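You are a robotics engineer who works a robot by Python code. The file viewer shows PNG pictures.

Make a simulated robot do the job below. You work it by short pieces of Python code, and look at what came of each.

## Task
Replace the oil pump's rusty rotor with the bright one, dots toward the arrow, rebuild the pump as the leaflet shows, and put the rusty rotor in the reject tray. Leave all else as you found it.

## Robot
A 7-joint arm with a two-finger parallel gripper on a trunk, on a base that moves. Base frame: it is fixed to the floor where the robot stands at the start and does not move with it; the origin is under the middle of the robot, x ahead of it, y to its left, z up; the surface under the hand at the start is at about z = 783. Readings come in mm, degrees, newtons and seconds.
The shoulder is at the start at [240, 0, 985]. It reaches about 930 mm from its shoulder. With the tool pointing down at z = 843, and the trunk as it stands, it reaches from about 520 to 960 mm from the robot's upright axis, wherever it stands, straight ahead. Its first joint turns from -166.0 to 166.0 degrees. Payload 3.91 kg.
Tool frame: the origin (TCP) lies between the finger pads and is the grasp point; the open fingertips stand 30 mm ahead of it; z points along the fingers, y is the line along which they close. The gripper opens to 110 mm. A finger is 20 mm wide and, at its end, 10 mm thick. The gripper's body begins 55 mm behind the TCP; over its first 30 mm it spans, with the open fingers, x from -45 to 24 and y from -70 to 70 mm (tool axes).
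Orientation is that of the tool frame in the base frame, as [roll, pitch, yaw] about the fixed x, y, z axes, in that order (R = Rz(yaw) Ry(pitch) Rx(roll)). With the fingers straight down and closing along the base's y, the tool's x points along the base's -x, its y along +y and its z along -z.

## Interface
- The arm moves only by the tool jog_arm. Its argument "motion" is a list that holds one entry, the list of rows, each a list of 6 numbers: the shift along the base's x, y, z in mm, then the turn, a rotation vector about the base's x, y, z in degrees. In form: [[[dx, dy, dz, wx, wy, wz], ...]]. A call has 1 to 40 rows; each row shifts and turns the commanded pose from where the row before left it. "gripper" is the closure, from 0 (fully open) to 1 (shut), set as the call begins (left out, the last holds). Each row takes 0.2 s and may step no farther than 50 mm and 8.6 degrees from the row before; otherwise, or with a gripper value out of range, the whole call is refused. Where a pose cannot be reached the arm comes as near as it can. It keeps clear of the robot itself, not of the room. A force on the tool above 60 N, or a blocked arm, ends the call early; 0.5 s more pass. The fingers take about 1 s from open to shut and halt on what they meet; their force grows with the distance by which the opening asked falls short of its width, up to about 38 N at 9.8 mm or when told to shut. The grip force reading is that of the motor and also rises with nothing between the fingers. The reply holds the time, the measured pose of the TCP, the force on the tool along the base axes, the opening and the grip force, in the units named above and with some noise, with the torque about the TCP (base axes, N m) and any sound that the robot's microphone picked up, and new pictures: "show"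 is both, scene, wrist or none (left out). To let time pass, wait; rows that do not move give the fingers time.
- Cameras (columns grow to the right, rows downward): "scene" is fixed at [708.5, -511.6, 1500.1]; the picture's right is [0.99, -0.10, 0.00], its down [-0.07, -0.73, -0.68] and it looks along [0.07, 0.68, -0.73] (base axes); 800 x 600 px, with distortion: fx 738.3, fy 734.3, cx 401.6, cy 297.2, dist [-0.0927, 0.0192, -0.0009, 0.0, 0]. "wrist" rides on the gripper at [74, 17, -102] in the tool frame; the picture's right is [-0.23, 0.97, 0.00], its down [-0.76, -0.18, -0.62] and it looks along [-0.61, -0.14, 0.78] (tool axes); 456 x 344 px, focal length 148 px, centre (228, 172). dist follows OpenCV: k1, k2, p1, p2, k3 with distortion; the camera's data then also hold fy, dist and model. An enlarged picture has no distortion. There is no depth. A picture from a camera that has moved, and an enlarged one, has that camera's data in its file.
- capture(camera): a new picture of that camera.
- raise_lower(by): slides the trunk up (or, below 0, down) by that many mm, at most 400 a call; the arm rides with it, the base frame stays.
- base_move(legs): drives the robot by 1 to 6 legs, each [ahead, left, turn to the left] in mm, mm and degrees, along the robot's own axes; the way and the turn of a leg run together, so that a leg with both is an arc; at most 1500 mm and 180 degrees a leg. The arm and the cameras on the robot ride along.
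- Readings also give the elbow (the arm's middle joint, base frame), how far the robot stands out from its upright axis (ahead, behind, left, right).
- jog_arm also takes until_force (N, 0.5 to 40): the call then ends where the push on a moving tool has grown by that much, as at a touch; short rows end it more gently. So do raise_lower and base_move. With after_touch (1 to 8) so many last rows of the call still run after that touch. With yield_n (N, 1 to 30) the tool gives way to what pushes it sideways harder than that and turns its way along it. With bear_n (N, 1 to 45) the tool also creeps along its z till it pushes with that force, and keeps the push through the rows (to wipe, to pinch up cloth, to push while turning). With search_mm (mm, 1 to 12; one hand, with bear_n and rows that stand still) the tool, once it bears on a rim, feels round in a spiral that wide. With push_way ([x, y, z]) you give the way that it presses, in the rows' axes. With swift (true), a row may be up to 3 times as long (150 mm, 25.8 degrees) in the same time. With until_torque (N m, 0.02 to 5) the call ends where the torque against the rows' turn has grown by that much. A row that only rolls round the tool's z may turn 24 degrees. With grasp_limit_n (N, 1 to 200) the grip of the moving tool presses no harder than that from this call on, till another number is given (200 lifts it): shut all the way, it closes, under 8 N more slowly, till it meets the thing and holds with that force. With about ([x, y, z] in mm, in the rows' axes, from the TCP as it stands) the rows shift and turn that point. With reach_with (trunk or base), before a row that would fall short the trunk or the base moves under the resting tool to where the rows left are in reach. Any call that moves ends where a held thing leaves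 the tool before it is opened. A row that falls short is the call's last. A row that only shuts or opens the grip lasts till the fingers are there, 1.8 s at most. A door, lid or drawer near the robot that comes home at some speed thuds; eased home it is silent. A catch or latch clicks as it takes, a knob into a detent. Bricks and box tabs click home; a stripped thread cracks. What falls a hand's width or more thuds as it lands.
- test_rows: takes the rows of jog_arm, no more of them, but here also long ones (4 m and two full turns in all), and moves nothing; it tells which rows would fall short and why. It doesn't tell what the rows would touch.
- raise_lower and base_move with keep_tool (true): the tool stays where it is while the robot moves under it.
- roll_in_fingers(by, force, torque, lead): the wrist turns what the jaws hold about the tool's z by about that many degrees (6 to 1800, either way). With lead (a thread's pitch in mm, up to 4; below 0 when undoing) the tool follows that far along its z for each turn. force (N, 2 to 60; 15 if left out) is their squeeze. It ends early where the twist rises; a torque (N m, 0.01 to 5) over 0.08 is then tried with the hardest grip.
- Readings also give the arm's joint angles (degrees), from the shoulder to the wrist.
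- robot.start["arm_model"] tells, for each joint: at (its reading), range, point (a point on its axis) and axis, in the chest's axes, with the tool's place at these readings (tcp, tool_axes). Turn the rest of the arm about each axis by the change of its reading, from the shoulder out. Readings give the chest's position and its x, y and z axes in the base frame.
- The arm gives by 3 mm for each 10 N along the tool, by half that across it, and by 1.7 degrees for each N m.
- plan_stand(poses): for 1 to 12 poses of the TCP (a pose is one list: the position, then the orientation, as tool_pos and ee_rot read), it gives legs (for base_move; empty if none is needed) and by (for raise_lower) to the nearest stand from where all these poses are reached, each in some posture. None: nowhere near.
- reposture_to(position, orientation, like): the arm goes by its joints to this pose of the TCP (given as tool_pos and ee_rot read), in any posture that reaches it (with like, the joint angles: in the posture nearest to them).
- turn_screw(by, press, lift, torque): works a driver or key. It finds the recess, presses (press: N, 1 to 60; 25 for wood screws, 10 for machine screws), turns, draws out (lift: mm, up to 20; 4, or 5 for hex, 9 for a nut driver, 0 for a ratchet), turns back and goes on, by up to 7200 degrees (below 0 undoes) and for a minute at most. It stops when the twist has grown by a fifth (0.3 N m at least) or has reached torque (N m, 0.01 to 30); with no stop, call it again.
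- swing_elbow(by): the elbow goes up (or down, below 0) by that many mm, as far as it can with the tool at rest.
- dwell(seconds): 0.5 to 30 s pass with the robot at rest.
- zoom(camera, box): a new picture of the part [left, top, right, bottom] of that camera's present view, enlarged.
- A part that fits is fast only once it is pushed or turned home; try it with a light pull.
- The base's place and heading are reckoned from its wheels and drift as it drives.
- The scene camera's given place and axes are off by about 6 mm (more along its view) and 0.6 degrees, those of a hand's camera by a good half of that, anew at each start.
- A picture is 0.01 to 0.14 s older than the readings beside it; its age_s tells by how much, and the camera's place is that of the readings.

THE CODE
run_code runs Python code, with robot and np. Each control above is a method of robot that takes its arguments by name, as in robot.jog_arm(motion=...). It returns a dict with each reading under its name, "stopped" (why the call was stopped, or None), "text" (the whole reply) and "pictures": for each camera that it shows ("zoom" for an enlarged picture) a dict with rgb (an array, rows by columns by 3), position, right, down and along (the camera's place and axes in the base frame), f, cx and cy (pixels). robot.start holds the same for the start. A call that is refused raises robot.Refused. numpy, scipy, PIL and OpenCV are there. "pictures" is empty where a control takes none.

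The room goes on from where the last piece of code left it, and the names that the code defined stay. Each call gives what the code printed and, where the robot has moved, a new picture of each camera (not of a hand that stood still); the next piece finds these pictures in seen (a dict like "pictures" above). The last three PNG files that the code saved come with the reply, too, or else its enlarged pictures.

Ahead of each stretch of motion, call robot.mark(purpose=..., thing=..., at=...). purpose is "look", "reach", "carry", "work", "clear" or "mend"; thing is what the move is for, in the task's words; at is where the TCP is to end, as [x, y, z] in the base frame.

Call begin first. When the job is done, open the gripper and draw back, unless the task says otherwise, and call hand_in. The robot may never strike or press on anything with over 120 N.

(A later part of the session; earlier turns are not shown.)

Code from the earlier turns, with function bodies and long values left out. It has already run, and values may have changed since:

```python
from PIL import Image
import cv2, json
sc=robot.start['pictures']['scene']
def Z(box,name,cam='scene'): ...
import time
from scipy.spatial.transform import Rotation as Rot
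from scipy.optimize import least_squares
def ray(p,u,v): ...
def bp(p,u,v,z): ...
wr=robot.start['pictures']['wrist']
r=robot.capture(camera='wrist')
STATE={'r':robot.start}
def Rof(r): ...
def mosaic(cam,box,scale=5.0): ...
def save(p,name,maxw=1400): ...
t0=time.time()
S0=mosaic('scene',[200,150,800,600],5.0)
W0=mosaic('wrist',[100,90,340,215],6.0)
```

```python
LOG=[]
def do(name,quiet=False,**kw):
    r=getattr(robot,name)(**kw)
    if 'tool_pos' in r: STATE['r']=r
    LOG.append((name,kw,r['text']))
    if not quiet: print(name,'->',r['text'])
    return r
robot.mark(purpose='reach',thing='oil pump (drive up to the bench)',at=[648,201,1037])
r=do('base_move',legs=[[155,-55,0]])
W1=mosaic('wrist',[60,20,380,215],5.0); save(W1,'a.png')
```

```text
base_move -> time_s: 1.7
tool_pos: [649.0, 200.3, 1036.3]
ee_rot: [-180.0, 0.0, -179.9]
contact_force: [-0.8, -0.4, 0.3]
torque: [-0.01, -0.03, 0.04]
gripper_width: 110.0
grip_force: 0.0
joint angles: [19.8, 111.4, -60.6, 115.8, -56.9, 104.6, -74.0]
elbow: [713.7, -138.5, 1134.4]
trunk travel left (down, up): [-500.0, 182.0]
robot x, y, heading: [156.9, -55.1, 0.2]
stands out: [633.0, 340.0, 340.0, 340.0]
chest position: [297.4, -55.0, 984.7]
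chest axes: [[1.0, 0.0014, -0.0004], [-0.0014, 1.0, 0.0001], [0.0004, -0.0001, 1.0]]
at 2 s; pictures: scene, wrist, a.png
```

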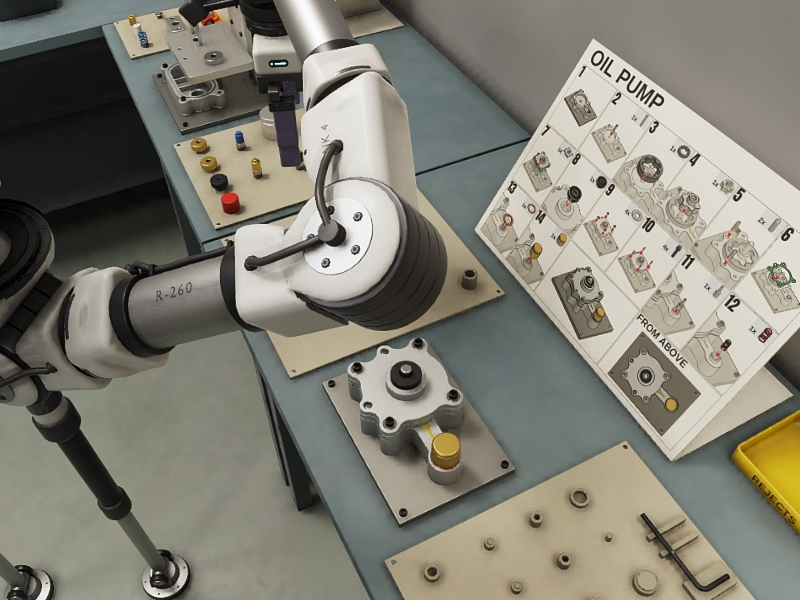

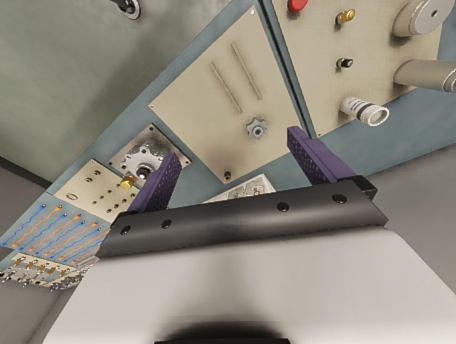

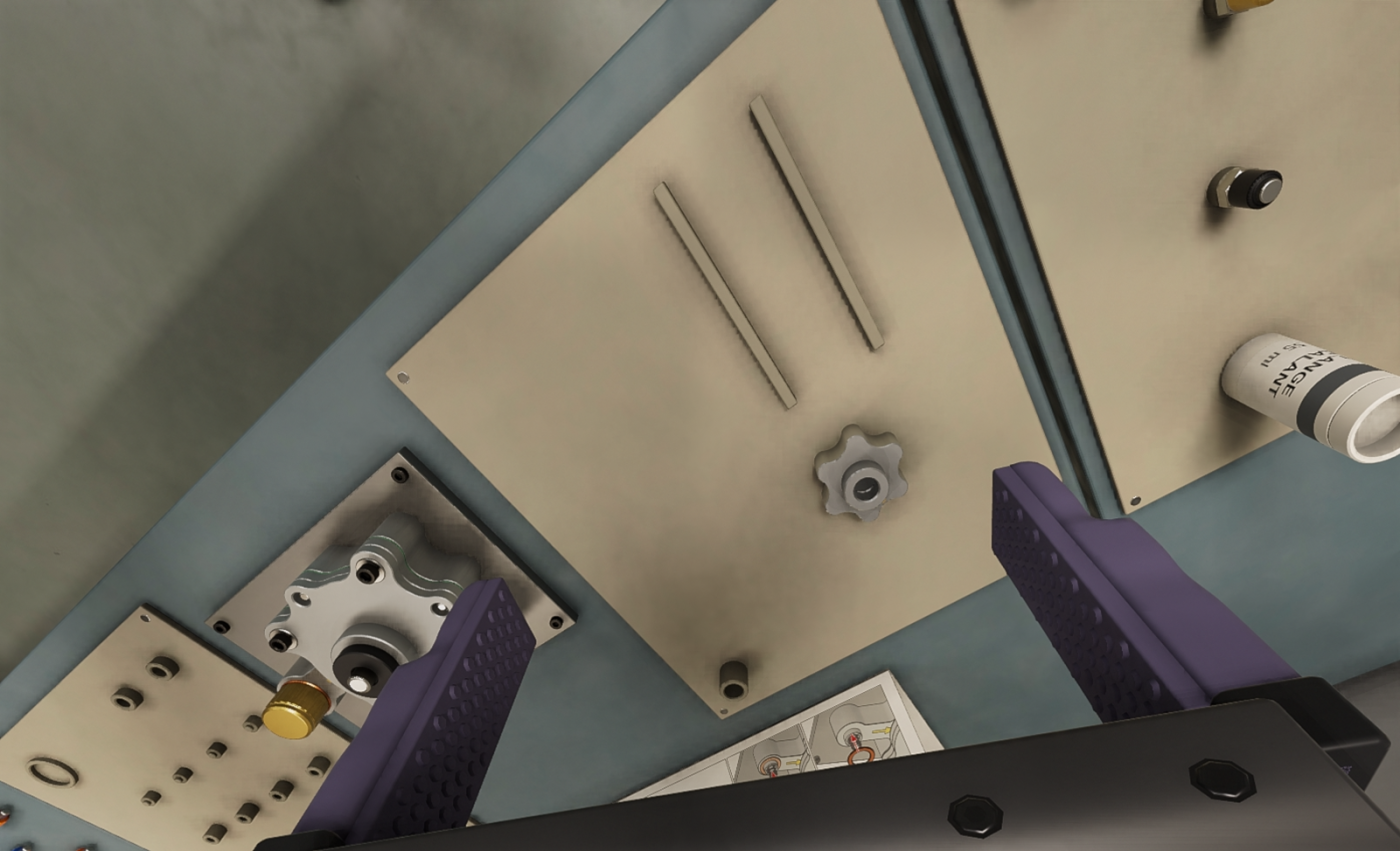

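```python
print({k:v for k,v in W1.items() if k not in('rgb','read')})
print({k:repr(v) for k,v in seen['wrist'].items() if k!='rgb'})
for i in range(5):
    r=do('dwell',quiet=True,seconds=0.5)
    p=robot.capture(camera='wrist')['pictures']['wrist']
    print(r['tool_pos'],r['ee_rot'],r['contact_force'],r['torque'],p['position'].tolist(),p['right'].tolist(),p['down'].tolist(),p['along'].tolist())
```

```text
{'f': 739.5, 'cx': 840.8604257049892, 'cy': 759.7520336225596, 'cam': 'wrist', 'right': array([ 0.227,  0.974, -0.001]), 'down': array([ 0.762, -0.176,  0.623]), 'along': array([ 0.607, -0.142, -0.782]), 'position': array([ 575.4,  216.7, 1138.2]), 'pos_sd': array([0., 0., 0.])}
{'position': 'array([ 575.4,  216.7, 1138.2])', 'right': 'array([ 0.227,  0.974, -0.001])', 'down': 'array([ 0.762, -0.176,  0.623])', 'along': 'array([ 0.607, -0.142, -0.782])', 'f': '147.9', 'cx': '228.0', 'cy': '172.0', 'age_s': '0.027'}
[649.2, 200.2, 1036.6] [-180.0, 0.0, -179.9] [0.4, 0.9, 0.3] [0.0, 0.03, -0.03] [575.6, 216.6, 1138.4] [0.2265, 0.974, -0.0013] [0.7616, -0.1761, 0.6237] [0.6072, -0.1423, -0.7817]
[649.3, 200.1, 1036.5] [-180.0, 0.0, -179.9] [-0.6, 0.7, -1.0] [0.01, -0.01, 0.0] [575.7, 216.6, 1138.4] [0.2265, 0.974, -0.0013] [0.7617, -0.1761, 0.6236] [0.6071, -0.1422, -0.7818]
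[649.3, 200.2, 1036.5] [-180.0, 0.0, -179.9] [0.9, -0.2, -0.3] [0.03, 0.0, 0.01] [575.7, 216.6, 1138.4] [0.2265, 0.974, -0.0013] [0.7617, -0.1762, 0.6236] [0.6071, -0.1422, -0.7817]
[649.3, 200.2, 1036.5] [-180.0, 0.0, -179.9] [0.2, 0.5, 0.0] [0.03, -0.04, 0.03] [575.7, 216.6, 1138.4] [0.2265, 0.974, -0.0013] [0.7617, -0.1762, 0.6236] [0.6071, -0.1422, -0.7818]
[649.3, 200.2, 1036.5] [-180.0, 0.0, -179.9] [-0.2, 0.6, -0.3] [0.0, -0.02, 0.0] [575.7, 216.6, 1138.4] [0.2265, 0.974, -0.0013] [0.7617, -0.1761, 0.6236] [0.6071, -0.1422, -0.7818]
at 4 s; pictures: scene, wrist
```

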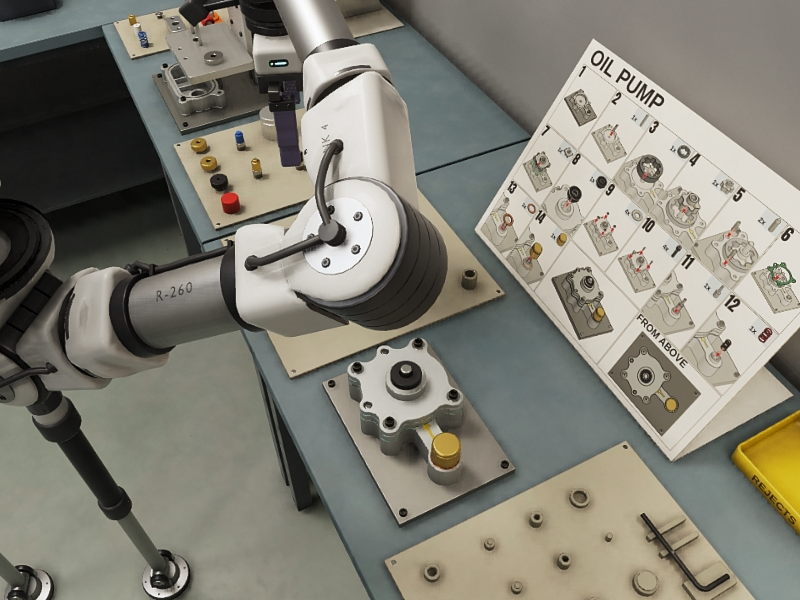

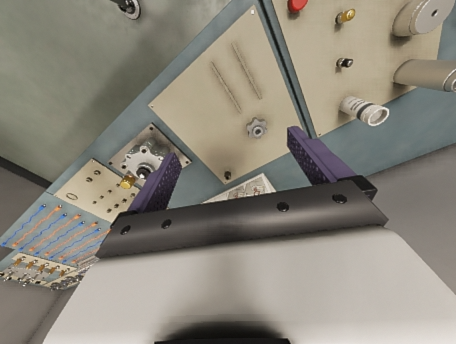

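```python
def Rdown(yaw): return Rot.from_euler('xyz',[180,0,yaw],degrees=True).as_matrix()
def cur():
    r=STATE['r']; return np.array(r['tool_pos'],float),Rof(r)
def make_rows(p0,R0,pts,R1=None,v=180.,w=35.,blend=25.,rot_span=(0.,1.),rotvec=None,nmin=2):
    P=[np.array(p0,float)]+[np.array(p,float) for p in pts]
    Q=[P[0]]
    for i in range(1,len(P)-1):
        a,b,c=P[i-1],P[i],P[i+1]
        la,lc=np.linalg.norm(b-a),np.linalg.norm(c-b)
        if la<1e-6 or lc<1e-6: continue
        bl=blend[i-1] if isinstance(blend,(list,tuple)) else blend
        A=b+(a-b)/la*min(bl,la*0.5); C=b+(c-b)/lc*min(bl,lc*0.5)
        for t in np.linspace(0,1,12): Q.append((1-t)**2*A+2*t*(1-t)*b+t*t*C)
    Q.append(P[-1]); Q=np.array(Q)
    s=np.r_[0,np.cumsum(np.linalg.norm(np.diff(Q,axis=0),axis=1))]; L=s[-1]
    if rotvec is None: rv=np.zeros(3) if R1 is None else Rot.from_matrix(R1@R0.T).as_rotvec(degrees=True)
    else: rv=np.array(rotvec,float)
    ang=np.linalg.norm(rv)
    n=int(max(nmin,np.ceil(max(L/v,ang/w/(rot_span[1]-rot_span[0]))*1.25/0.2)))
    while True:
        t=np.linspace(0,1,2001); vel=np.minimum(1,np.minimum(t,1-t)/0.22+0.08); u=np.r_[0,np.cumsum((vel[1:]+vel[:-1])/2)]; u/=u[-1]
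        uu=np.interp(np.linspace(0,1,n+1),t,u)
        X=np.stack([np.interp(uu*L,s,Q[:,k]) for k in range(3)],1) if L>1e-9 else np.repeat(Q[:1],n+1,0)
        fr=np.clip((uu-rot_span[0])/(rot_span[1]-rot_span[0]),0,1)
        rows=np.c_[np.diff(X,axis=0),np.diff(fr)[:,None]*rv[None]]
        if np.linalg.norm(rows[:,:3],axis=1).max()<49 and np.linalg.norm(rows[:,3:],axis=1).max()<8.5: break
        n+=1
    return rows
def brief(r):
    return 't %.1f pos %s rot %s F %s T %s w %.1f gf %.1f stop %s | j %s elbow %s'%(r['time_s'],r['tool_pos'],r['ee_rot'],r['contact_force'],r['torque'],r['gripper_width'],r['grip_force'],r['stopped'],r['joint angles'],r['elbow'])
KNOWN=('time_s','tool_pos','ee_rot','contact_force','torque','gripper_width','grip_force','joint angles','elbow','trunk travel','robot x','stands out','chest ')
def extra(r): return ' / '.join(l for l in r['text'].split('\n') if l.strip() and not l.startswith(KNOWN))
def jog(rows,quiet=False,**kw):
    rows=np.asarray(rows,float).reshape(-1,6)
    r=do('jog_arm',quiet=True,motion=[np.round(rows,4).tolist()],**kw)
    if not quiet: print(brief(r),extra(r))
    return r
def grip_of(w): return float(np.clip(1-w/110.,0,1))
def go(pts,R1=None,v=180.,w=35.,blend=25.,rot_span=(0.,1.),rotvec=None,tail=0,test=False,**kw):
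    p0,R0=cur()
    if np.ndim(pts[0])==0: pts=[pts]
    rows=make_rows(p0,R0,pts,R1,v,w,blend,rot_span,rotvec)
    if tail: rows=np.r_[rows,np.zeros((tail,6))]
    if test:
        print(len(rows),robot.test_rows(motion=[np.round(rows,3).tolist()])['text']); return
    for i in range(0,len(rows),40):
        r=jog(rows[i:i+40],**kw)
        if r['stopped']: break
    return r
TH=21.7
U=np.array([np.cos(np.radians(TH)),np.sin(np.radians(TH)),0]); V=np.array([-U[1],U[0],0]); EZ=np.array([0,0,1.])
go([745,0,925],Rdown(111.7),test=True)
robot.mark(purpose='reach',thing='first cover screw',at=[745,0,925])
r=go([745,0,925],Rdown(111.7),tail=2)
W2=mosaic('wrist',[90,10,370,215],6.0); save(W2,'a.png')
print({k:v for k,v in W2.items() if k not in('rgb','read')})
```

```text
13 every row is in reach
t 7.3 pos [745.1, 1.3, 927.0] rot [-179.8, 0.1, 111.5] F [-0.2, 0.4, -0.2] T [-0.02, 0.01, 0.0] w 110.0 gf 0.1 stop None | j [57.6, 103.4, -71.4, 127.4, -67.9, 96.3, -38.2] elbow [611.5, -330.6, 1079.1] mean force: [0.63, 0.53, -0.02] / joints allow a turn about the tool's z of: [220.0, -140.0]
{'f': 887.4000000000001, 'cx': 830.3636923076924, 'cy': 972.6711726934776, 'cam': 'wrist', 'right': array([ 0.989,  0.147, -0.003]), 'down': array([ 0.116, -0.771,  0.626]), 'along': array([ 0.09 , -0.619, -0.78 ]), 'position': array([ 733.7,   76.1, 1026.5]), 'pos_sd': array([0., 0., 0.])}
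at 7 s; pictures: scene, wrist, a.png
```

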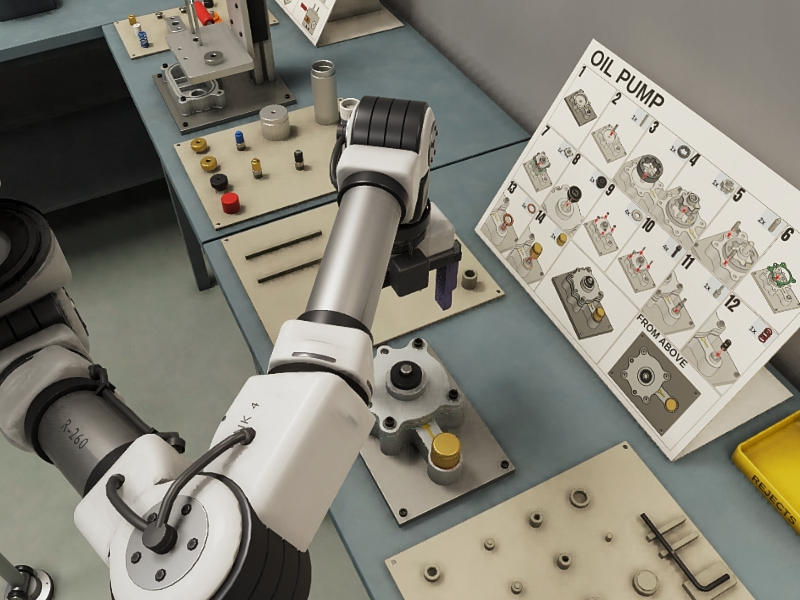

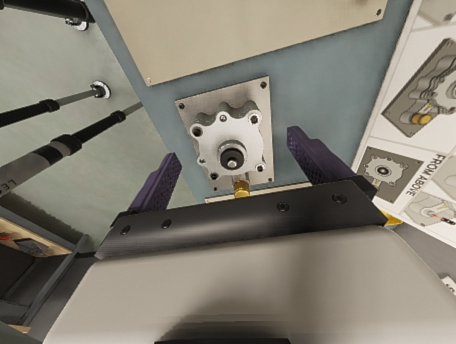

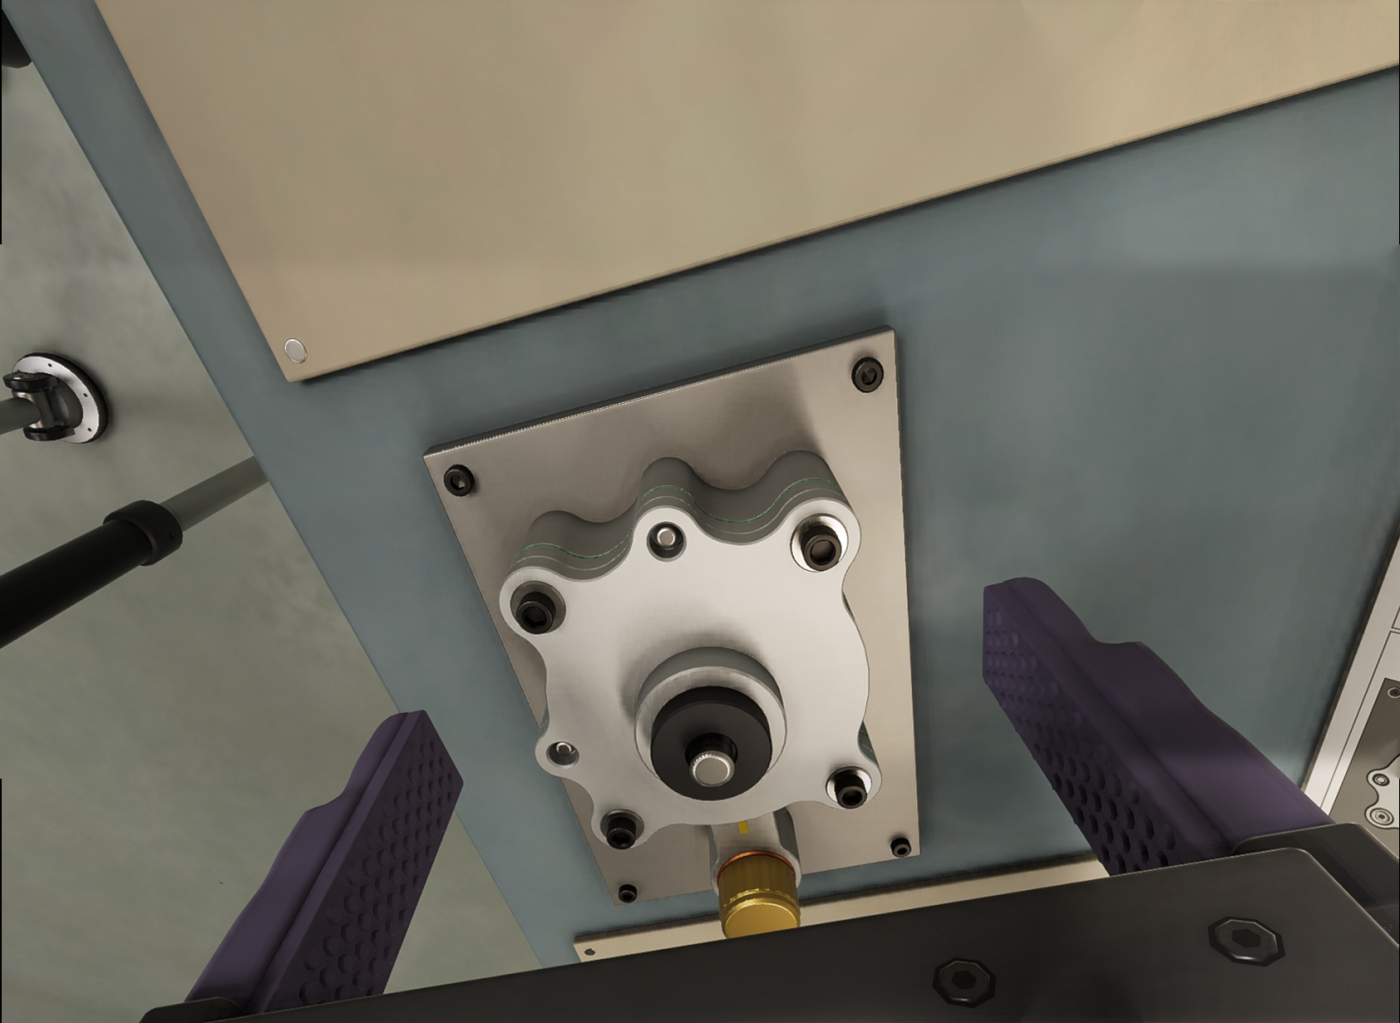

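```python
CAL={'wrist':np.zeros(6),'scene':np.zeros(6)}
def campose(p,cal=None):
    R=np.stack([p['right'],p['down'],p['along']],1).astype(float)
    u,_,vt=np.linalg.svd(R); R=u@vt
    c=(cal or CAL)[p['cam']]
    return np.array(p['position'],float)+R@c[:3], R@Rot.from_rotvec(c[3:],degrees=True).as_matrix()
def proj(p,X,cal=None):
    o,R=campose(p,cal); Y=(np.asarray(X,float)-o)@R
    return np.stack([p['cx']+p['f']*Y[...,0]/Y[...,2],p['cy']+p['f']*Y[...,1]/Y[...,2]],-1)
def rayd(p,uv,cal=None):
    o,R=campose(p,cal); uv=np.asarray(uv,float)
    d=np.stack([(uv[...,0]-p['cx'])/p['f'],(uv[...,1]-p['cy'])/p['f'],np.ones(uv.shape[:-1])],-1)@R.T
    return o,d/np.linalg.norm(d,axis=-1,keepdims=True)
def onz(p,uv,z,cal=None):
    o,d=rayd(p,uv,cal); return o+d*((z-o[2])/d[...,2])[...,None]
def tri(obs):
    A=np.zeros((3,3)); b=np.zeros(3)
    for p,uv in obs:
        o,d=rayd(p,uv); M=np.eye(3)-np.outer(d,d); A+=M; b+=M@o
    X=np.linalg.solve(A,b)
    return X,[float(np.linalg.norm(np.cross(X-rayd(p,uv)[0],rayd(p,uv)[1]))) for p,uv in obs]
def rect(p,c,half,n=200,gam=1.0,ax=None):
    """top view of plane z=c[2]; right=+x, up=+y (or ax)"""
    g=(np.arange(n)-(n-1)/2)*2*half/n
    ex,ey=ax if ax is not None else (np.array([1.,0,0]),np.array([0,1.,0]))
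    X=np.asarray(c,float)+g[None,:,None]*ex-g[:,None,None]*ey
    uv=proj(p,X).astype(np.float32)
    im=cv2.remap(p['rgb'],uv[...,0],uv[...,1],cv2.INTER_CUBIC)
    if gam!=1: im=(255*(im/255.)**gam).astype(np.uint8)
    return np.ascontiguousarray(im)
def sheet(ims,cols,name,labels=None):
    h=max(i.shape[0] for i in ims); w=max(i.shape[1] for i in ims)
    rows=(len(ims)+cols-1)//cols; S=np.zeros((rows*(h+2),cols*(w+2),3),np.uint8)
    for k,im in enumerate(ims):
        im=im.copy()
        if labels: cv2.putText(im,labels[k],(2,12),0,0.45,(255,255,0),1,cv2.LINE_AA)
        S[(k//cols)*(h+2):(k//cols)*(h+2)+im.shape[0],(k%cols)*(w+2):(k%cols)*(w+2)+im.shape[1]]=im
    Image.fromarray(S).save(name)
VW={'S0':S0,'W1':W1,'W2':W2}
G={'S0':dict(LA=(224,511),LB=(683,331),LC=(481,84),RA=(448,949),RB=(974,685),P1=(309,538),P3=(700,721),P4=(470,832),S1=(366,501),S2=(504,444),S3=(583,563),S4=(439,626),shaft=(477,504),cap=(568,674),tube=(620,290),hub=(386,177)),
   'W1':dict(LA=(403,377),LB=(724,712),P1=(399,476),P2=(556,624),P4=(221,628),S1=(366,574),S4=(279,642),shaft=(357,684),RA=(146,618),hub=(867,489),tube=(735,690),cap=(287,716)),
   'W2':dict(LA=(295,350),P1=(457,483),P2=(869,377),P3=(902,849),P4=(627,895),S1=(534,617),S2=(824,552),S3=(852,794),S4=(620,835),shaft=(712,770),RA=(589,951))}
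OBS={}
for v,g in G.items():
    s=VW[v]['rgb'].shape[1]/1400
    for n,uv in g.items(): OBS[v,n]=(np.array(uv)+0.5)*s-0.5
FE={}
for n in sorted({k[1] for k in OBS}):
    o=[(VW[v],uv) for (v,m),uv in OBS.items() if m==n]
    if len(o)>1: FE[n],e=tri(o); print(n,FE[n],np.round(e,1))
    else: FE[n]=onz(o[0][0],o[0][1],783)
ims=[];lab=[]
for (v,n),uv in OBS.items():
    c=onz(VW[v],uv,FE[n][2]); ims.append(rect(VW[v],c,16 if n in('cap','hub','tube') else 9,160,0.6)); lab.append(v+' '+n)
sheet(ims,8,'a.png',lab)
for p in (W0,W1,W2):
    t,R=np.array(p['read']['tool_pos']),Rof(p['read']); o,Rc=campose(p); print(R.T@(o-t),Rot.from_matrix(R.T@Rc).as_rotvec(degrees=True))
```

```text
LA [630.009  33.962 794.897] [4.  5.3 2.3]
LB [895.479 137.906 792.115] [8.2 8.2]
P1 [674.17    7.513 800.943] [4.3 5.  1.3]
P2 [786.392  47.998 791.272] [1.4 1.4]
P3 [ 856.363 -115.642  795.741] [4.8 4.8]
P4 [ 740.442 -161.374  796.027] [5.  4.6 1.5]
RA [ 725.746 -211.248  788.481] [4.8 4.7 1.8]
S1 [704.765  -8.271 848.407] [4.7 5.2 0.9]
S2 [777.302  19.642 852.292] [3.6 3.6]
S3 [806.892 -53.698 846.653] [3.9 3.9]
S4 [733.823 -82.455 845.599] [5.1 5.  0.6]
cap [ 787.902 -115.931  845.944] [7.5 7.5]
hub [729.387 253.756 827.062] [7.7 7.7]
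shaft [755.776 -33.865 871.432] [6.2 5.8 0.6]
tube [859.206 154.793 812.895] [8.4 8.4]
[  73.7   15.6 -100.9] [-27.519 -34.638  98.705]
[  73.571   16.528 -101.9  ] [-27.326 -34.607  98.78 ]
[ 73.6    16.46  -99.687] [-27.468 -34.523  98.693]
at 7 s; pictures: a.png
```

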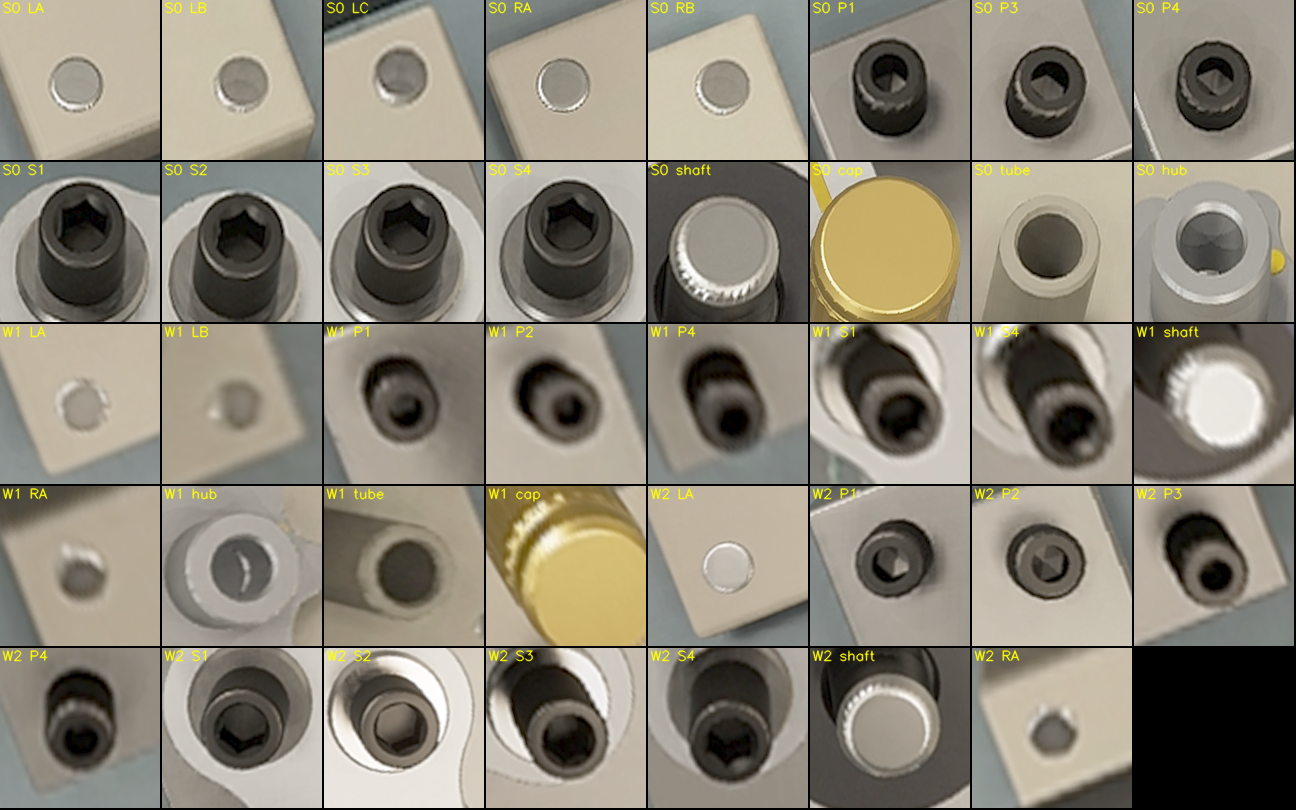

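```python
clk={'S0':dict(LA=(76,85),LB=(80,84),LC=(77,76),RA=(77,85),RB=(75,87),P1=(80,76),P3=(75,82),P4=(80,78),S1=(83,64),S2=(80,74),S3=(82,64),S4=(82,61),shaft=(77,85),cap=(77,82),tube=(78,84),hub=(78,78)),
 'W1':dict(LA=(83,82),LB=(76,82),P1=(80,85),P2=(80,85),P4=(83,94),S1=(90,90),S4=(98,100),shaft=(90,85),RA=(82,90),hub=(80,82),tube=(83,85)),
 'W2':dict(LA=(80,80),P1=(81,77),P2=(78,76),P3=(80,87),P4=(80,90),S1=(81,80),S2=(79,83),S3=(81,90),S4=(82,95),shaft=(80,82),RA=(81,83))}
OB={}
for v,g in clk.items():
    for n,(a,b) in g.items():
        half=16 if n in('cap','hub','tube') else 9
        c=onz(VW[v],OBS[v,n],FE[n][2]); s=2*half/160
        OB[v,n]=proj(VW[v],c+np.array([(a-79.5)*s,-(b-79.5)*s,0]))
def crop(p,uv,half,k=4,gam=0.6):
    M=np.array([[k,0,half*k-0.5-uv[0]*k],[0,k,half*k-0.5-uv[1]*k]],float)
    im=cv2.warpAffine(p['rgb'],M,(2*half*k,2*half*k),flags=cv2.INTER_CUBIC)
    return (255*(im/255.)**gam).astype(np.uint8)
s=W2['rgb'].shape[1]/1400
FG=[np.array(q)*s for q in [(424,711),(463,783),(985,587),(983,680)]]
sheet([crop(W2,q,40,4) for q in FG],4,'a.png')
print(FG,W2['rgb'].shape)
TC=np.array([73.7,16.8,-101.7]); 
Rc0=campose(W0)[1]; RC=Rdown(180).T@Rc0; print(RC.T)
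for X in [(10,-55,30),(-10,-55,30),(10,55,30),(-10,55,30)]:
    Y=RC.T@(np.array(X)-TC); print(X,W2['cx']+W2['f']*Y[0]/Y[2],W2['cy']+W2['f']*Y[1]/Y[2])
```

```text
[array([510.011, 855.231]), array([556.923, 941.837]), array([1184.814,  706.077]), array([1182.409,  817.943])] (1231, 1684, 3)
[[-0.227  0.974 -0.   ]
 [-0.76  -0.177 -0.625]
 [-0.609 -0.142  0.781]]
(10, -55, 30) 505.73732400940975 848.8668031397352
(-10, -55, 30) 554.4115101816906 940.3670047800575
(10, 55, 30) 1166.750086266694 707.6549801088045
(-10, 55, 30) 1166.2801360546648 820.3522414764424
at 7 s; pictures: a.png
```

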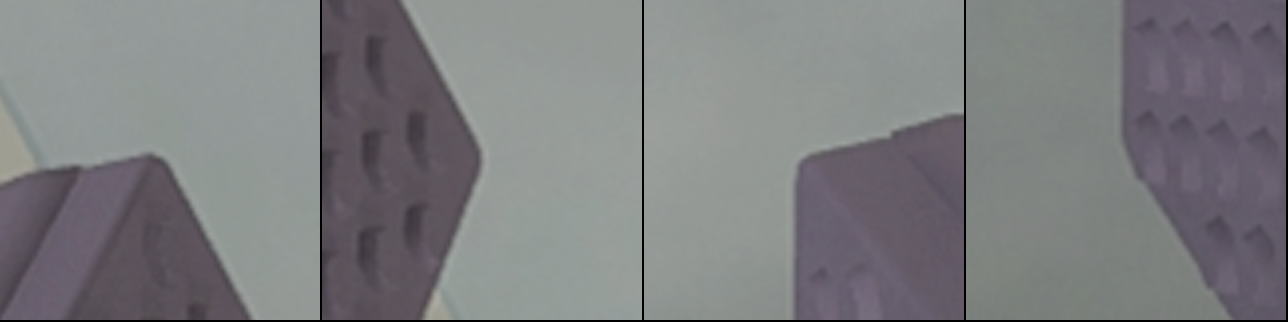

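```python
def toolpose(p):
    """tool pose from the wrist camera's own place (steadier than tool_pos)"""
    o,R=campose(p,{'wrist':np.zeros(6)}); Rt=R@RC.T
    return o-Rt@TC,Rt
FING=[('W2',(1,-55.),(509.9,853.3)),('W2',(-1,-55.),(558.0,941.4)),('W2',(1,55.),(1183.2,706.0)),('W2',(-1,55.),(1181.5,814.5))]
GRP={'mat':['LA','LB','LC','RA','RB'],'P':['P1','P2','P3','P4'],'S':['S1','S2','S3','S4']}
def bundle(show=True):
    names=sorted({k[1] for k in OB}); wv=[v for v in VW if VW[v]['cam']=='wrist' and any(k[0]==v for k in OB)]
    x0=np.r_[CAL['wrist'],CAL['scene'],10.,0.,np.concatenate([FE[n] for n in names])]
    def res(x,det=False):
        cal={'wrist':x[:6],'scene':x[6:12]}; F={n:x[14+3*i:17+3*i] for i,n in enumerate(names)}
        out=[];d={}
        for (v,n),uv in OB.items():
            p=VW[v]; e=proj(p,F[n],cal)-uv; dist=np.linalg.norm(F[n]-p['position'])
            out.append(e/1.0); d[v,n]=e*dist/p['f']
        for v,(sx,y),uv in FING:
            t,R=toolpose(VW[v]); e=proj(VW[v],t+R@np.array([sx*x[12],y+np.sign(y)*x[13],30.]),cal)-uv; out.append(e/1.0); d[v,sx,y]=e
        for g in GRP.values():
            z=np.array([F[n][2] for n in g if n in F]); out.append((z-z.mean())/0.15)
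        out+= [x[:3]/3,x[3:6]/0.4,x[6:9]/8,x[9:12]/0.7,[(x[12]-10)/0.3,x[13]/0.3]]
        return d if det else np.concatenate(out)
    s=least_squares(res,x0,loss='soft_l1',f_scale=1.5); x=s.x
    CAL['wrist']=x[:6].copy(); CAL['scene']=x[6:12].copy()
    for i,n in enumerate(names): FE[n]=x[14+3*i:17+3*i].copy()
    sd=np.sqrt(np.diag(np.linalg.inv(s.jac.T@s.jac)))
    if show:
        print('cost',s.cost,'wrist',x[:6],sd[:6],'scene',x[6:12],x[12:14])
        for i,n in enumerate(names): print(n,FE[n].round(2),sd[14+3*i:17+3*i].round(2),{k[0]:np.round(e,2).tolist() for k,e in res(x,True).items() if k[1]==n})
        print({k:np.round(e,1).tolist() for k,e in res(x,True).items() if len(k)==3})
bundle()
print(toolpose(W2)[0],Rot.from_matrix(toolpose(W2)[1]).as_euler('xyz',degrees=True))
r=do('dwell',seconds=0.5)
p=robot.capture(camera='wrist')['pictures']['wrist']; p['cam']='wrist'; print(toolpose(p)[0])
```

```text
code14:26: RuntimeWarning: invalid value encountered in sqrt
  sd=np.sqrt(np.diag(np.linalg.inv(s.jac.T@s.jac)))
cost 7.689981121076953 wrist [-2.663 -1.305  2.576 -0.372  0.346  0.434] [0.243 0.296 0.655 0.107 0.075 0.073] scene [-8.064  2.173 14.538 -0.768  0.186 -0.052] [ 9.545 -0.016]
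LA [628.58  29.33 783.45] [0.39 0.25 1.04] {'S0': [0.01, -0.01], 'W1': [0.08, -0.25], 'W2': [0.03, 0.03]}
LB [894.54 133.14 783.45] [0.72 0.72 1.06] {'S0': [0.02, 0.03], 'W1': [0.13, -0.19]}
LC [801.67 370.7  783.44] [0.93 1.55 1.06] {'S0': [0.0, 0.0]}
P1 [673.25   2.83 791.21] [0.27 0.31 1.01] {'S0': [-0.03, -0.0], 'W1': [0.09, 0.09], 'W2': [0.0, 0.02]}
P2 [786.52  47.29 791.22] [0.36 0.4  1.02] {'W1': [0.22, -0.07], 'W2': [-0.01, 0.03]}
P3 [ 852.49 -121.84  791.22] [0.48 0.73 1.02] {'S0': [0.06, -0.02], 'W2': [-0.17, -0.04]}
P4 [ 739.19 -166.17  791.21] [0.31 0.69 1.02] {'S0': [-0.0, -0.0], 'W1': [0.07, 0.15], 'W2': [-0.05, 0.01]}
RA [ 724.33 -215.85  783.41] [0.38 0.8  1.06] {'S0': [0.04, -0.03], 'W1': [0.13, -0.01], 'W2': [-0.24, 0.21]}
RB [ 990.45 -112.09  783.44] [1.02 0.98 1.06] {'S0': [-0.0, 0.0]}
S1 [704.02 -12.92 841.46] [0.19 0.37 0.84] {'S0': [-0.04, -0.06], 'W1': [-0.08, 0.17], 'W2': [0.01, 0.03]}
S2 [774.72  14.37 841.55] [0.26 0.41 0.85] {'S0': [0.05, 0.13], 'W2': [-0.02, -0.1]}
S3 [803.55 -59.57 841.49] [0.32 0.56 0.85] {'S0': [-0.09, 0.02], 'W2': [0.15, 0.04]}
S4 [732.9  -87.14 841.49] [0.22 0.54 0.85] {'S0': [0.02, -0.02], 'W1': [-0.26, 0.13], 'W2': [-0.01, -0.06]}
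cap [799.45 -66.45 750.11] [nan nan nan] {'S0': [0.0, -0.0]}
hub [730.4  251.08 812.81] [0.63 0.57 1.24] {'S0': [0.0, -0.0], 'W1': [-0.01, -0.01]}
shaft [754.93 -39.37 864.22] [0.22 0.49 0.82] {'S0': [-0.06, 0.01], 'W1': [0.26, -0.13], 'W2': [0.05, 0.07]}
tube [858.33 149.05 804.61] [0.66 0.67 1.21] {'S0': [0.03, -0.03], 'W1': [-0.11, -0.17]}
{('W2', 1, -55.0): [0.2, -0.3], ('W2', -1, -55.0): [-0.4, -0.1], ('W2', 1, 55.0): [0.0, -0.3], ('W2', -1, 55.0): [-0.1, 0.5]}
[744.868   1.269 924.852] [-179.837    0.003  111.542]
dwell -> time_s: 7.8
tool_pos: [745.1, 1.5, 927.1]
ee_rot: [-179.9, 0.2, 111.6]
contact_force: [0.2, 0.1, 0.5]
mean force: [-0.22, -0.01, 0.13]
torque: [0.0, -0.01, -0.02]
gripper_width: 110.0
grip_force: 0.2
joint angles: [57.5, 103.4, -71.4, 127.4, -67.9, 96.3, -38.2]
elbow: [611.7, -330.6, 1079.5]
trunk travel left (down, up): [-500.0, 182.0]
robot x, y, heading: [154.4, -56.7, 0.1]
stands out: [658.0, 340.0, 340.0, 340.0]
chest position: [297.7, -55.2, 984.8]
chest axes: [[1.0, 0.0014, 0.0], [-0.0014, 1.0, 0.0], [0.0, 0.0, 1.0]]
[744.826   1.456 924.979]
at 8 s; pictures: scene, wrist
```

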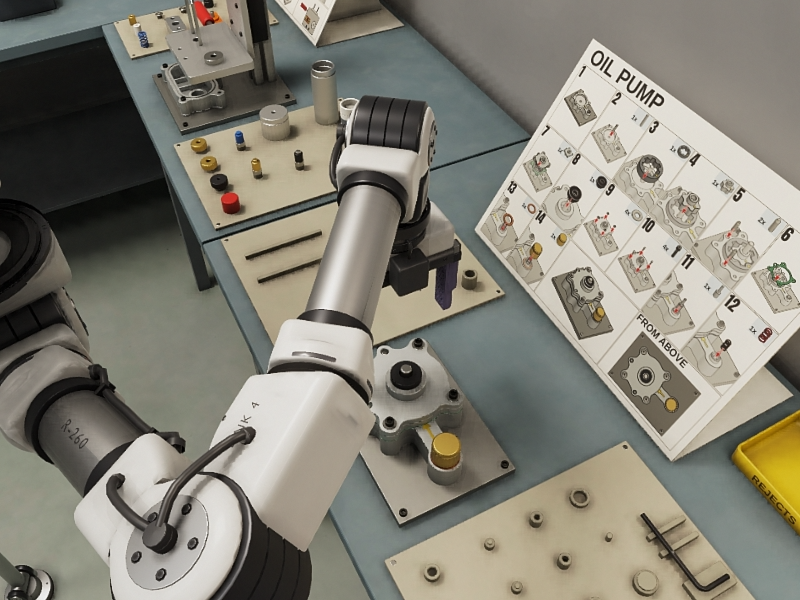

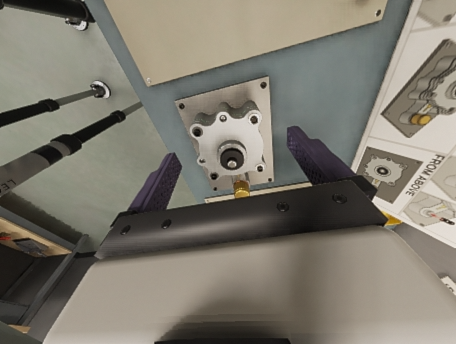

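```python
TH=21.35
U=np.array([np.cos(np.radians(TH)),np.sin(np.radians(TH)),0]); V=np.array([-U[1],U[0],0])
FE.pop('cap'); OB.pop(('S0','cap'))
def cur():
    p=dict(robot.capture(camera='wrist')['pictures']['wrist']); p['cam']='wrist'
    return toolpose(p)
def where():
    t,R=cur(); print('TCP',t.round(2),Rot.from_matrix(R).as_euler('xyz',degrees=True).round(2)); return t,R
Y0=111.35
tgt=np.r_[FE['S2'][:2],882.]
robot.mark(purpose='reach',thing='cover screw (far left)',at=[float(tgt[0]),float(tgt[1]),866.3])
r=go(tgt,Rdown(Y0),v=70,gripper=grip_of(20),tail=2)
where()
W3=mosaic('wrist',[100,40,340,215],6.0); save(W3,'a.png')
S3=mosaic('scene',[330,270,490,440],5.0); save(S3,'b.png')
```

```text
t 9.3 pos [774.9, 13.1, 882.4] rot [179.7, -0.1, 111.6] F [-0.4, 0.5, -0.6] T [-0.04, -0.02, -0.01] w 19.9 gf 0.0 stop None | j [53.9, 100.8, -78.6, 124.7, -74.8, 92.8, -39.2] elbow [633.1, -317.4, 1060.7] mean force: [0.2, -0.14, -0.21] / joints allow a turn about the tool's z of: [220.0, -130.0]
TCP [773.54  13.77 881.9 ] [179.59  -0.14 111.47]
at 9 s; pictures: scene, wrist, a.png, b.png
```

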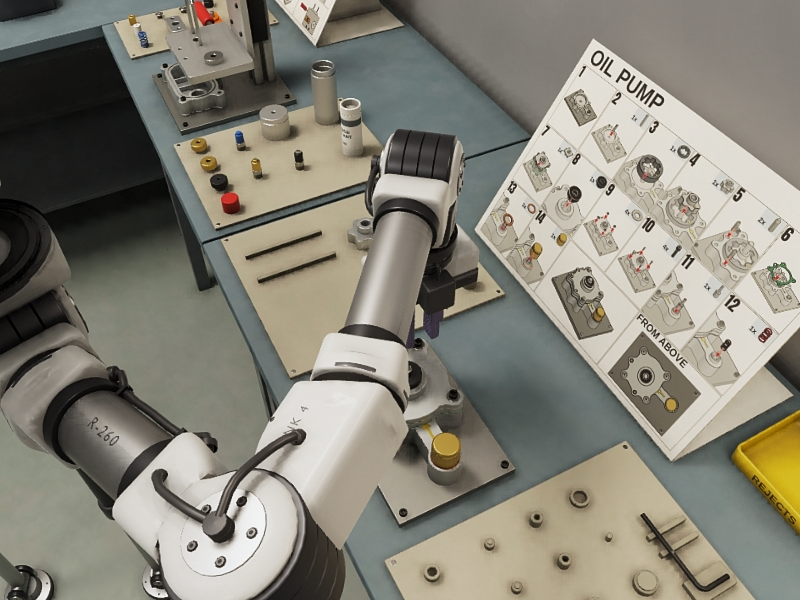

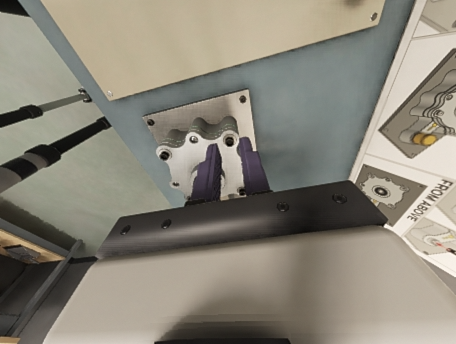

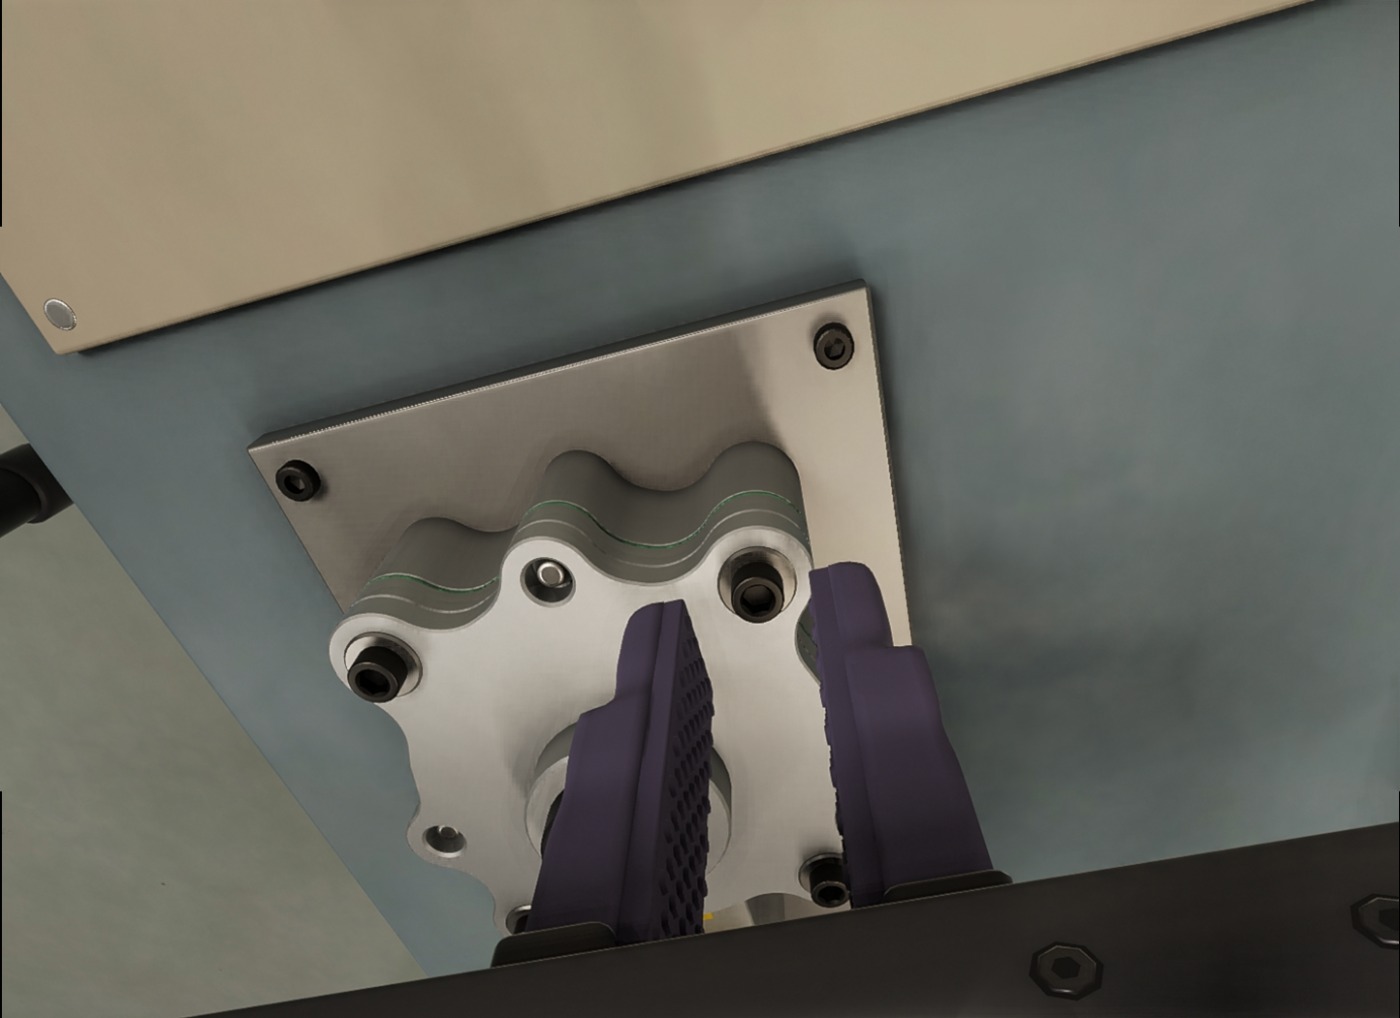

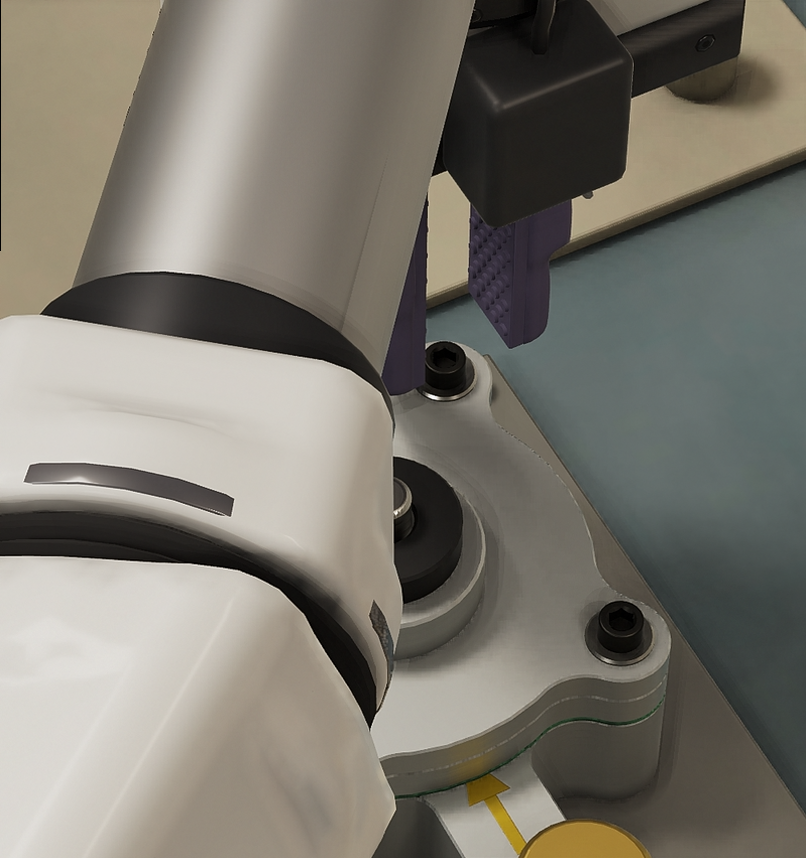

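```python
def tiles(p,names,half=9,n=160,name='a.png',extra=[]):
    ims=[]
    for m in names:
        im=rect(p,FE[m],half,n,0.6); ims.append(im)
    sheet(ims+extra,8,name,names+['']*len(extra))
def addobs(v,p,cl,half=9,n=160):
    VW[v]=p; s=2*half/n
    for m,(a,b) in cl.items(): OB[v,m]=proj(p,FE[m]+np.array([(a-(n-1)/2)*s,-(b-(n-1)/2)*s,0]))
def mark_pt(im,uv,col=(255,0,0)):
    cv2.drawMarker(im,(int(round(uv[0])),int(round(uv[1]))),col,cv2.MARKER_CROSS,9,1)
t,R=toolpose(W3)
fp=[proj(W3,t+R@np.array([9.5,y,30])) for y in(-9.95,9.95)]
ex=[crop(W3,q,20,4) for q in fp]
for e in ex: mark_pt(e,(79.5,79.5))
tiles(W3,['LA','P1','P2','S1','S2','S3'],extra=ex)
im=np.array(Image.open('a.png')); save(cv2.resize(im,None,fx=1.0,fy=1.0),'a.png')
print(fp)
```

```text
[array([708.688, 616.766]), array([830.151, 590.196])]
at 9 s; pictures: a.png
```

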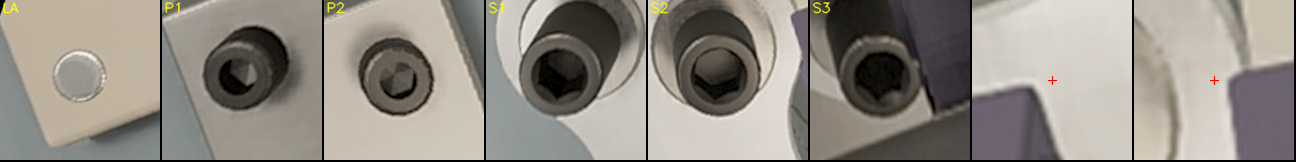

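```python
addobs('W3',W3,dict(LA=(79,75),P1=(76,76),P2=(74,80),S1=(74,76),S2=(71,76),S3=(70,77)))
FING+=[('W3',(1,-9.95),(704.3,618.2)),('W3',(1,9.95),(834.0,588.6))]
import inspect
def bundle(show=True,only=None):
    names=sorted({k[1] for k in OB})
    x0=np.r_[CAL['wrist'],CAL['scene'],9.6,0.7,np.concatenate([FE[n] for n in names])]
    def res(x,det=False):
        cal={'wrist':x[:6],'scene':x[6:12]}; F={n:x[14+3*i:17+3*i] for i,n in enumerate(names)}
        out=[];d={}
        for (v,n),uv in OB.items():
            p=VW[v]; e=proj(p,F[n],cal)-uv; dist=np.linalg.norm(F[n]-p['position'])
            out.append(e/1.0); d[v,n]=e*dist/p['f']
        for v,(sx,y),uv in FING:
            t,R=toolpose(VW[v]); e=proj(VW[v],t+R@np.array([sx*x[12],y+np.sign(y)*x[13],30.]),cal)-uv; out.append(e/1.0); d[v,sx,y]=e
        for g in GRP.values():
            z=np.array([F[n][2] for n in g if n in F]); out.append((z-z.mean())/0.15)
        out+= [x[:3]/3,x[3:6]/0.4,x[6:9]/8,x[9:12]/0.7,[(x[12]-10)/0.4,(x[13]-0.5)/1.0]]
        return d if det else np.concatenate(out)
    s=least_squares(res,x0,loss='soft_l1',f_scale=1.5); x=s.x
    CAL['wrist']=x[:6].copy(); CAL['scene']=x[6:12].copy()
    for i,n in enumerate(names): FE[n]=x[14+3*i:17+3*i].copy()
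    sd=np.sqrt(np.abs(np.diag(np.linalg.pinv(s.jac.T@s.jac))))
    if show:
        print('cost',s.cost,'wrist',x[:6],sd[:6],'scene',x[6:12],x[12:14]); D=res(x,True)
        for i,n in enumerate(names):
            if only is None or n in only: print(n,FE[n].round(2),sd[14+3*i:17+3*i].round(2),{k[0]:np.round(e,1).tolist() for k,e in D.items() if k[1]==n})
        print({k:np.round(e,1).tolist() for k,e in D.items() if len(k)==3})
bundle()
where()
```

```text
cost 26.640698712108936 wrist [-3.019 -0.745  1.067 -0.275  0.512  0.198] [0.199 0.238 0.484 0.075 0.06  0.074] scene [-5.868  0.975 16.656 -0.722 -0.027 -0.285] [9.613 0.646]
LA [628.42  29.86 785.35] [0.31 0.21 0.71] {'S0': [0.1, 0.0], 'W1': [0.4, -0.1], 'W2': [0.0, -0.2], 'W3': [-0.1, 0.3]}
LB [892.93 134.88 785.38] [0.64 0.68 0.74] {'S0': [0.0, 0.1], 'W1': [0.3, -0.2]}
LC [799.08 371.47 785.36] [0.87 1.48 0.74] {'S0': [0.0, -0.0]}
P1 [673.05   3.64 793.21] [0.23 0.25 0.7 ] {'S0': [-0.0, -0.0], 'W1': [0.3, 0.1], 'W2': [-0.2, -0.1], 'W3': [0.1, 0.2]}
P2 [785.68  48.35 793.24] [0.28 0.3  0.72] {'W1': [0.0, -0.0], 'W2': [-0.4, 0.1], 'W3': [0.2, -0.1]}
P3 [ 852.39 -119.68  793.22] [0.39 0.62 0.71] {'S0': [0.1, -0.0], 'W2': [-0.3, -0.0]}
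P4 [ 739.7  -164.52  793.22] [0.31 0.56 0.71] {'S0': [0.0, 0.0], 'W1': [0.4, 0.2], 'W2': [-0.2, 0.1]}
RA [ 725.15 -214.1   785.35] [0.39 0.64 0.74] {'S0': [0.0, 0.0], 'W1': [0.7, 0.0], 'W2': [-0.4, 0.3]}
RB [ 989.85 -109.14  785.36] [0.85 0.89 0.74] {'S0': [0.0, -0.0]}
S1 [703.77 -11.95 843.33] [0.19 0.3  0.6 ] {'S0': [-0.1, -0.1], 'W1': [-0.0, 0.1], 'W2': [-0.2, -0.1], 'W3': [0.2, 0.2]}
S2 [773.99  15.66 843.41] [0.25 0.34 0.61] {'S0': [-0.1, 0.1], 'W2': [-0.4, -0.3], 'W3': [0.4, 0.1]}
S3 [803.14 -57.92 843.34] [0.26 0.47 0.6 ] {'S0': [-0.2, 0.0], 'W2': [-0.1, -0.1], 'W3': [0.6, 0.1]}
S4 [733.05 -85.84 843.36] [0.23 0.44 0.61] {'S0': [0.1, -0.0], 'W1': [-0.1, 0.2], 'W2': [-0.1, -0.1]}
hub [728.68 251.53 814.78] [0.58 0.53 1.07] {'S0': [0.0, -0.0], 'W1': [-0.1, -0.1]}
shaft [754.78 -38.13 866.09] [0.21 0.4  0.63] {'S0': [0.1, -0.0], 'W1': [0.2, -0.1], 'W2': [-0.1, 0.0]}
tube [856.73 150.46 806.6 ] [0.6  0.63 0.97] {'S0': [0.0, -0.0], 'W1': [-0.1, -0.2]}
{('W2', 1, -55.0): [-0.7, -1.9], ('W2', -1, -55.0): [-1.9, -1.6], ('W2', 1, 55.0): [0.7, 1.0], ('W2', -1, 55.0): [0.0, 1.4], ('W3', 1, -9.95): [1.3, -1.6], ('W3', 1, 9.95): [-0.3, 0.6]}
TCP [773.54  13.77 881.9 ] [179.59  -0.14 111.47]
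at 9 s; pictures: none, as the robot has not moved
```

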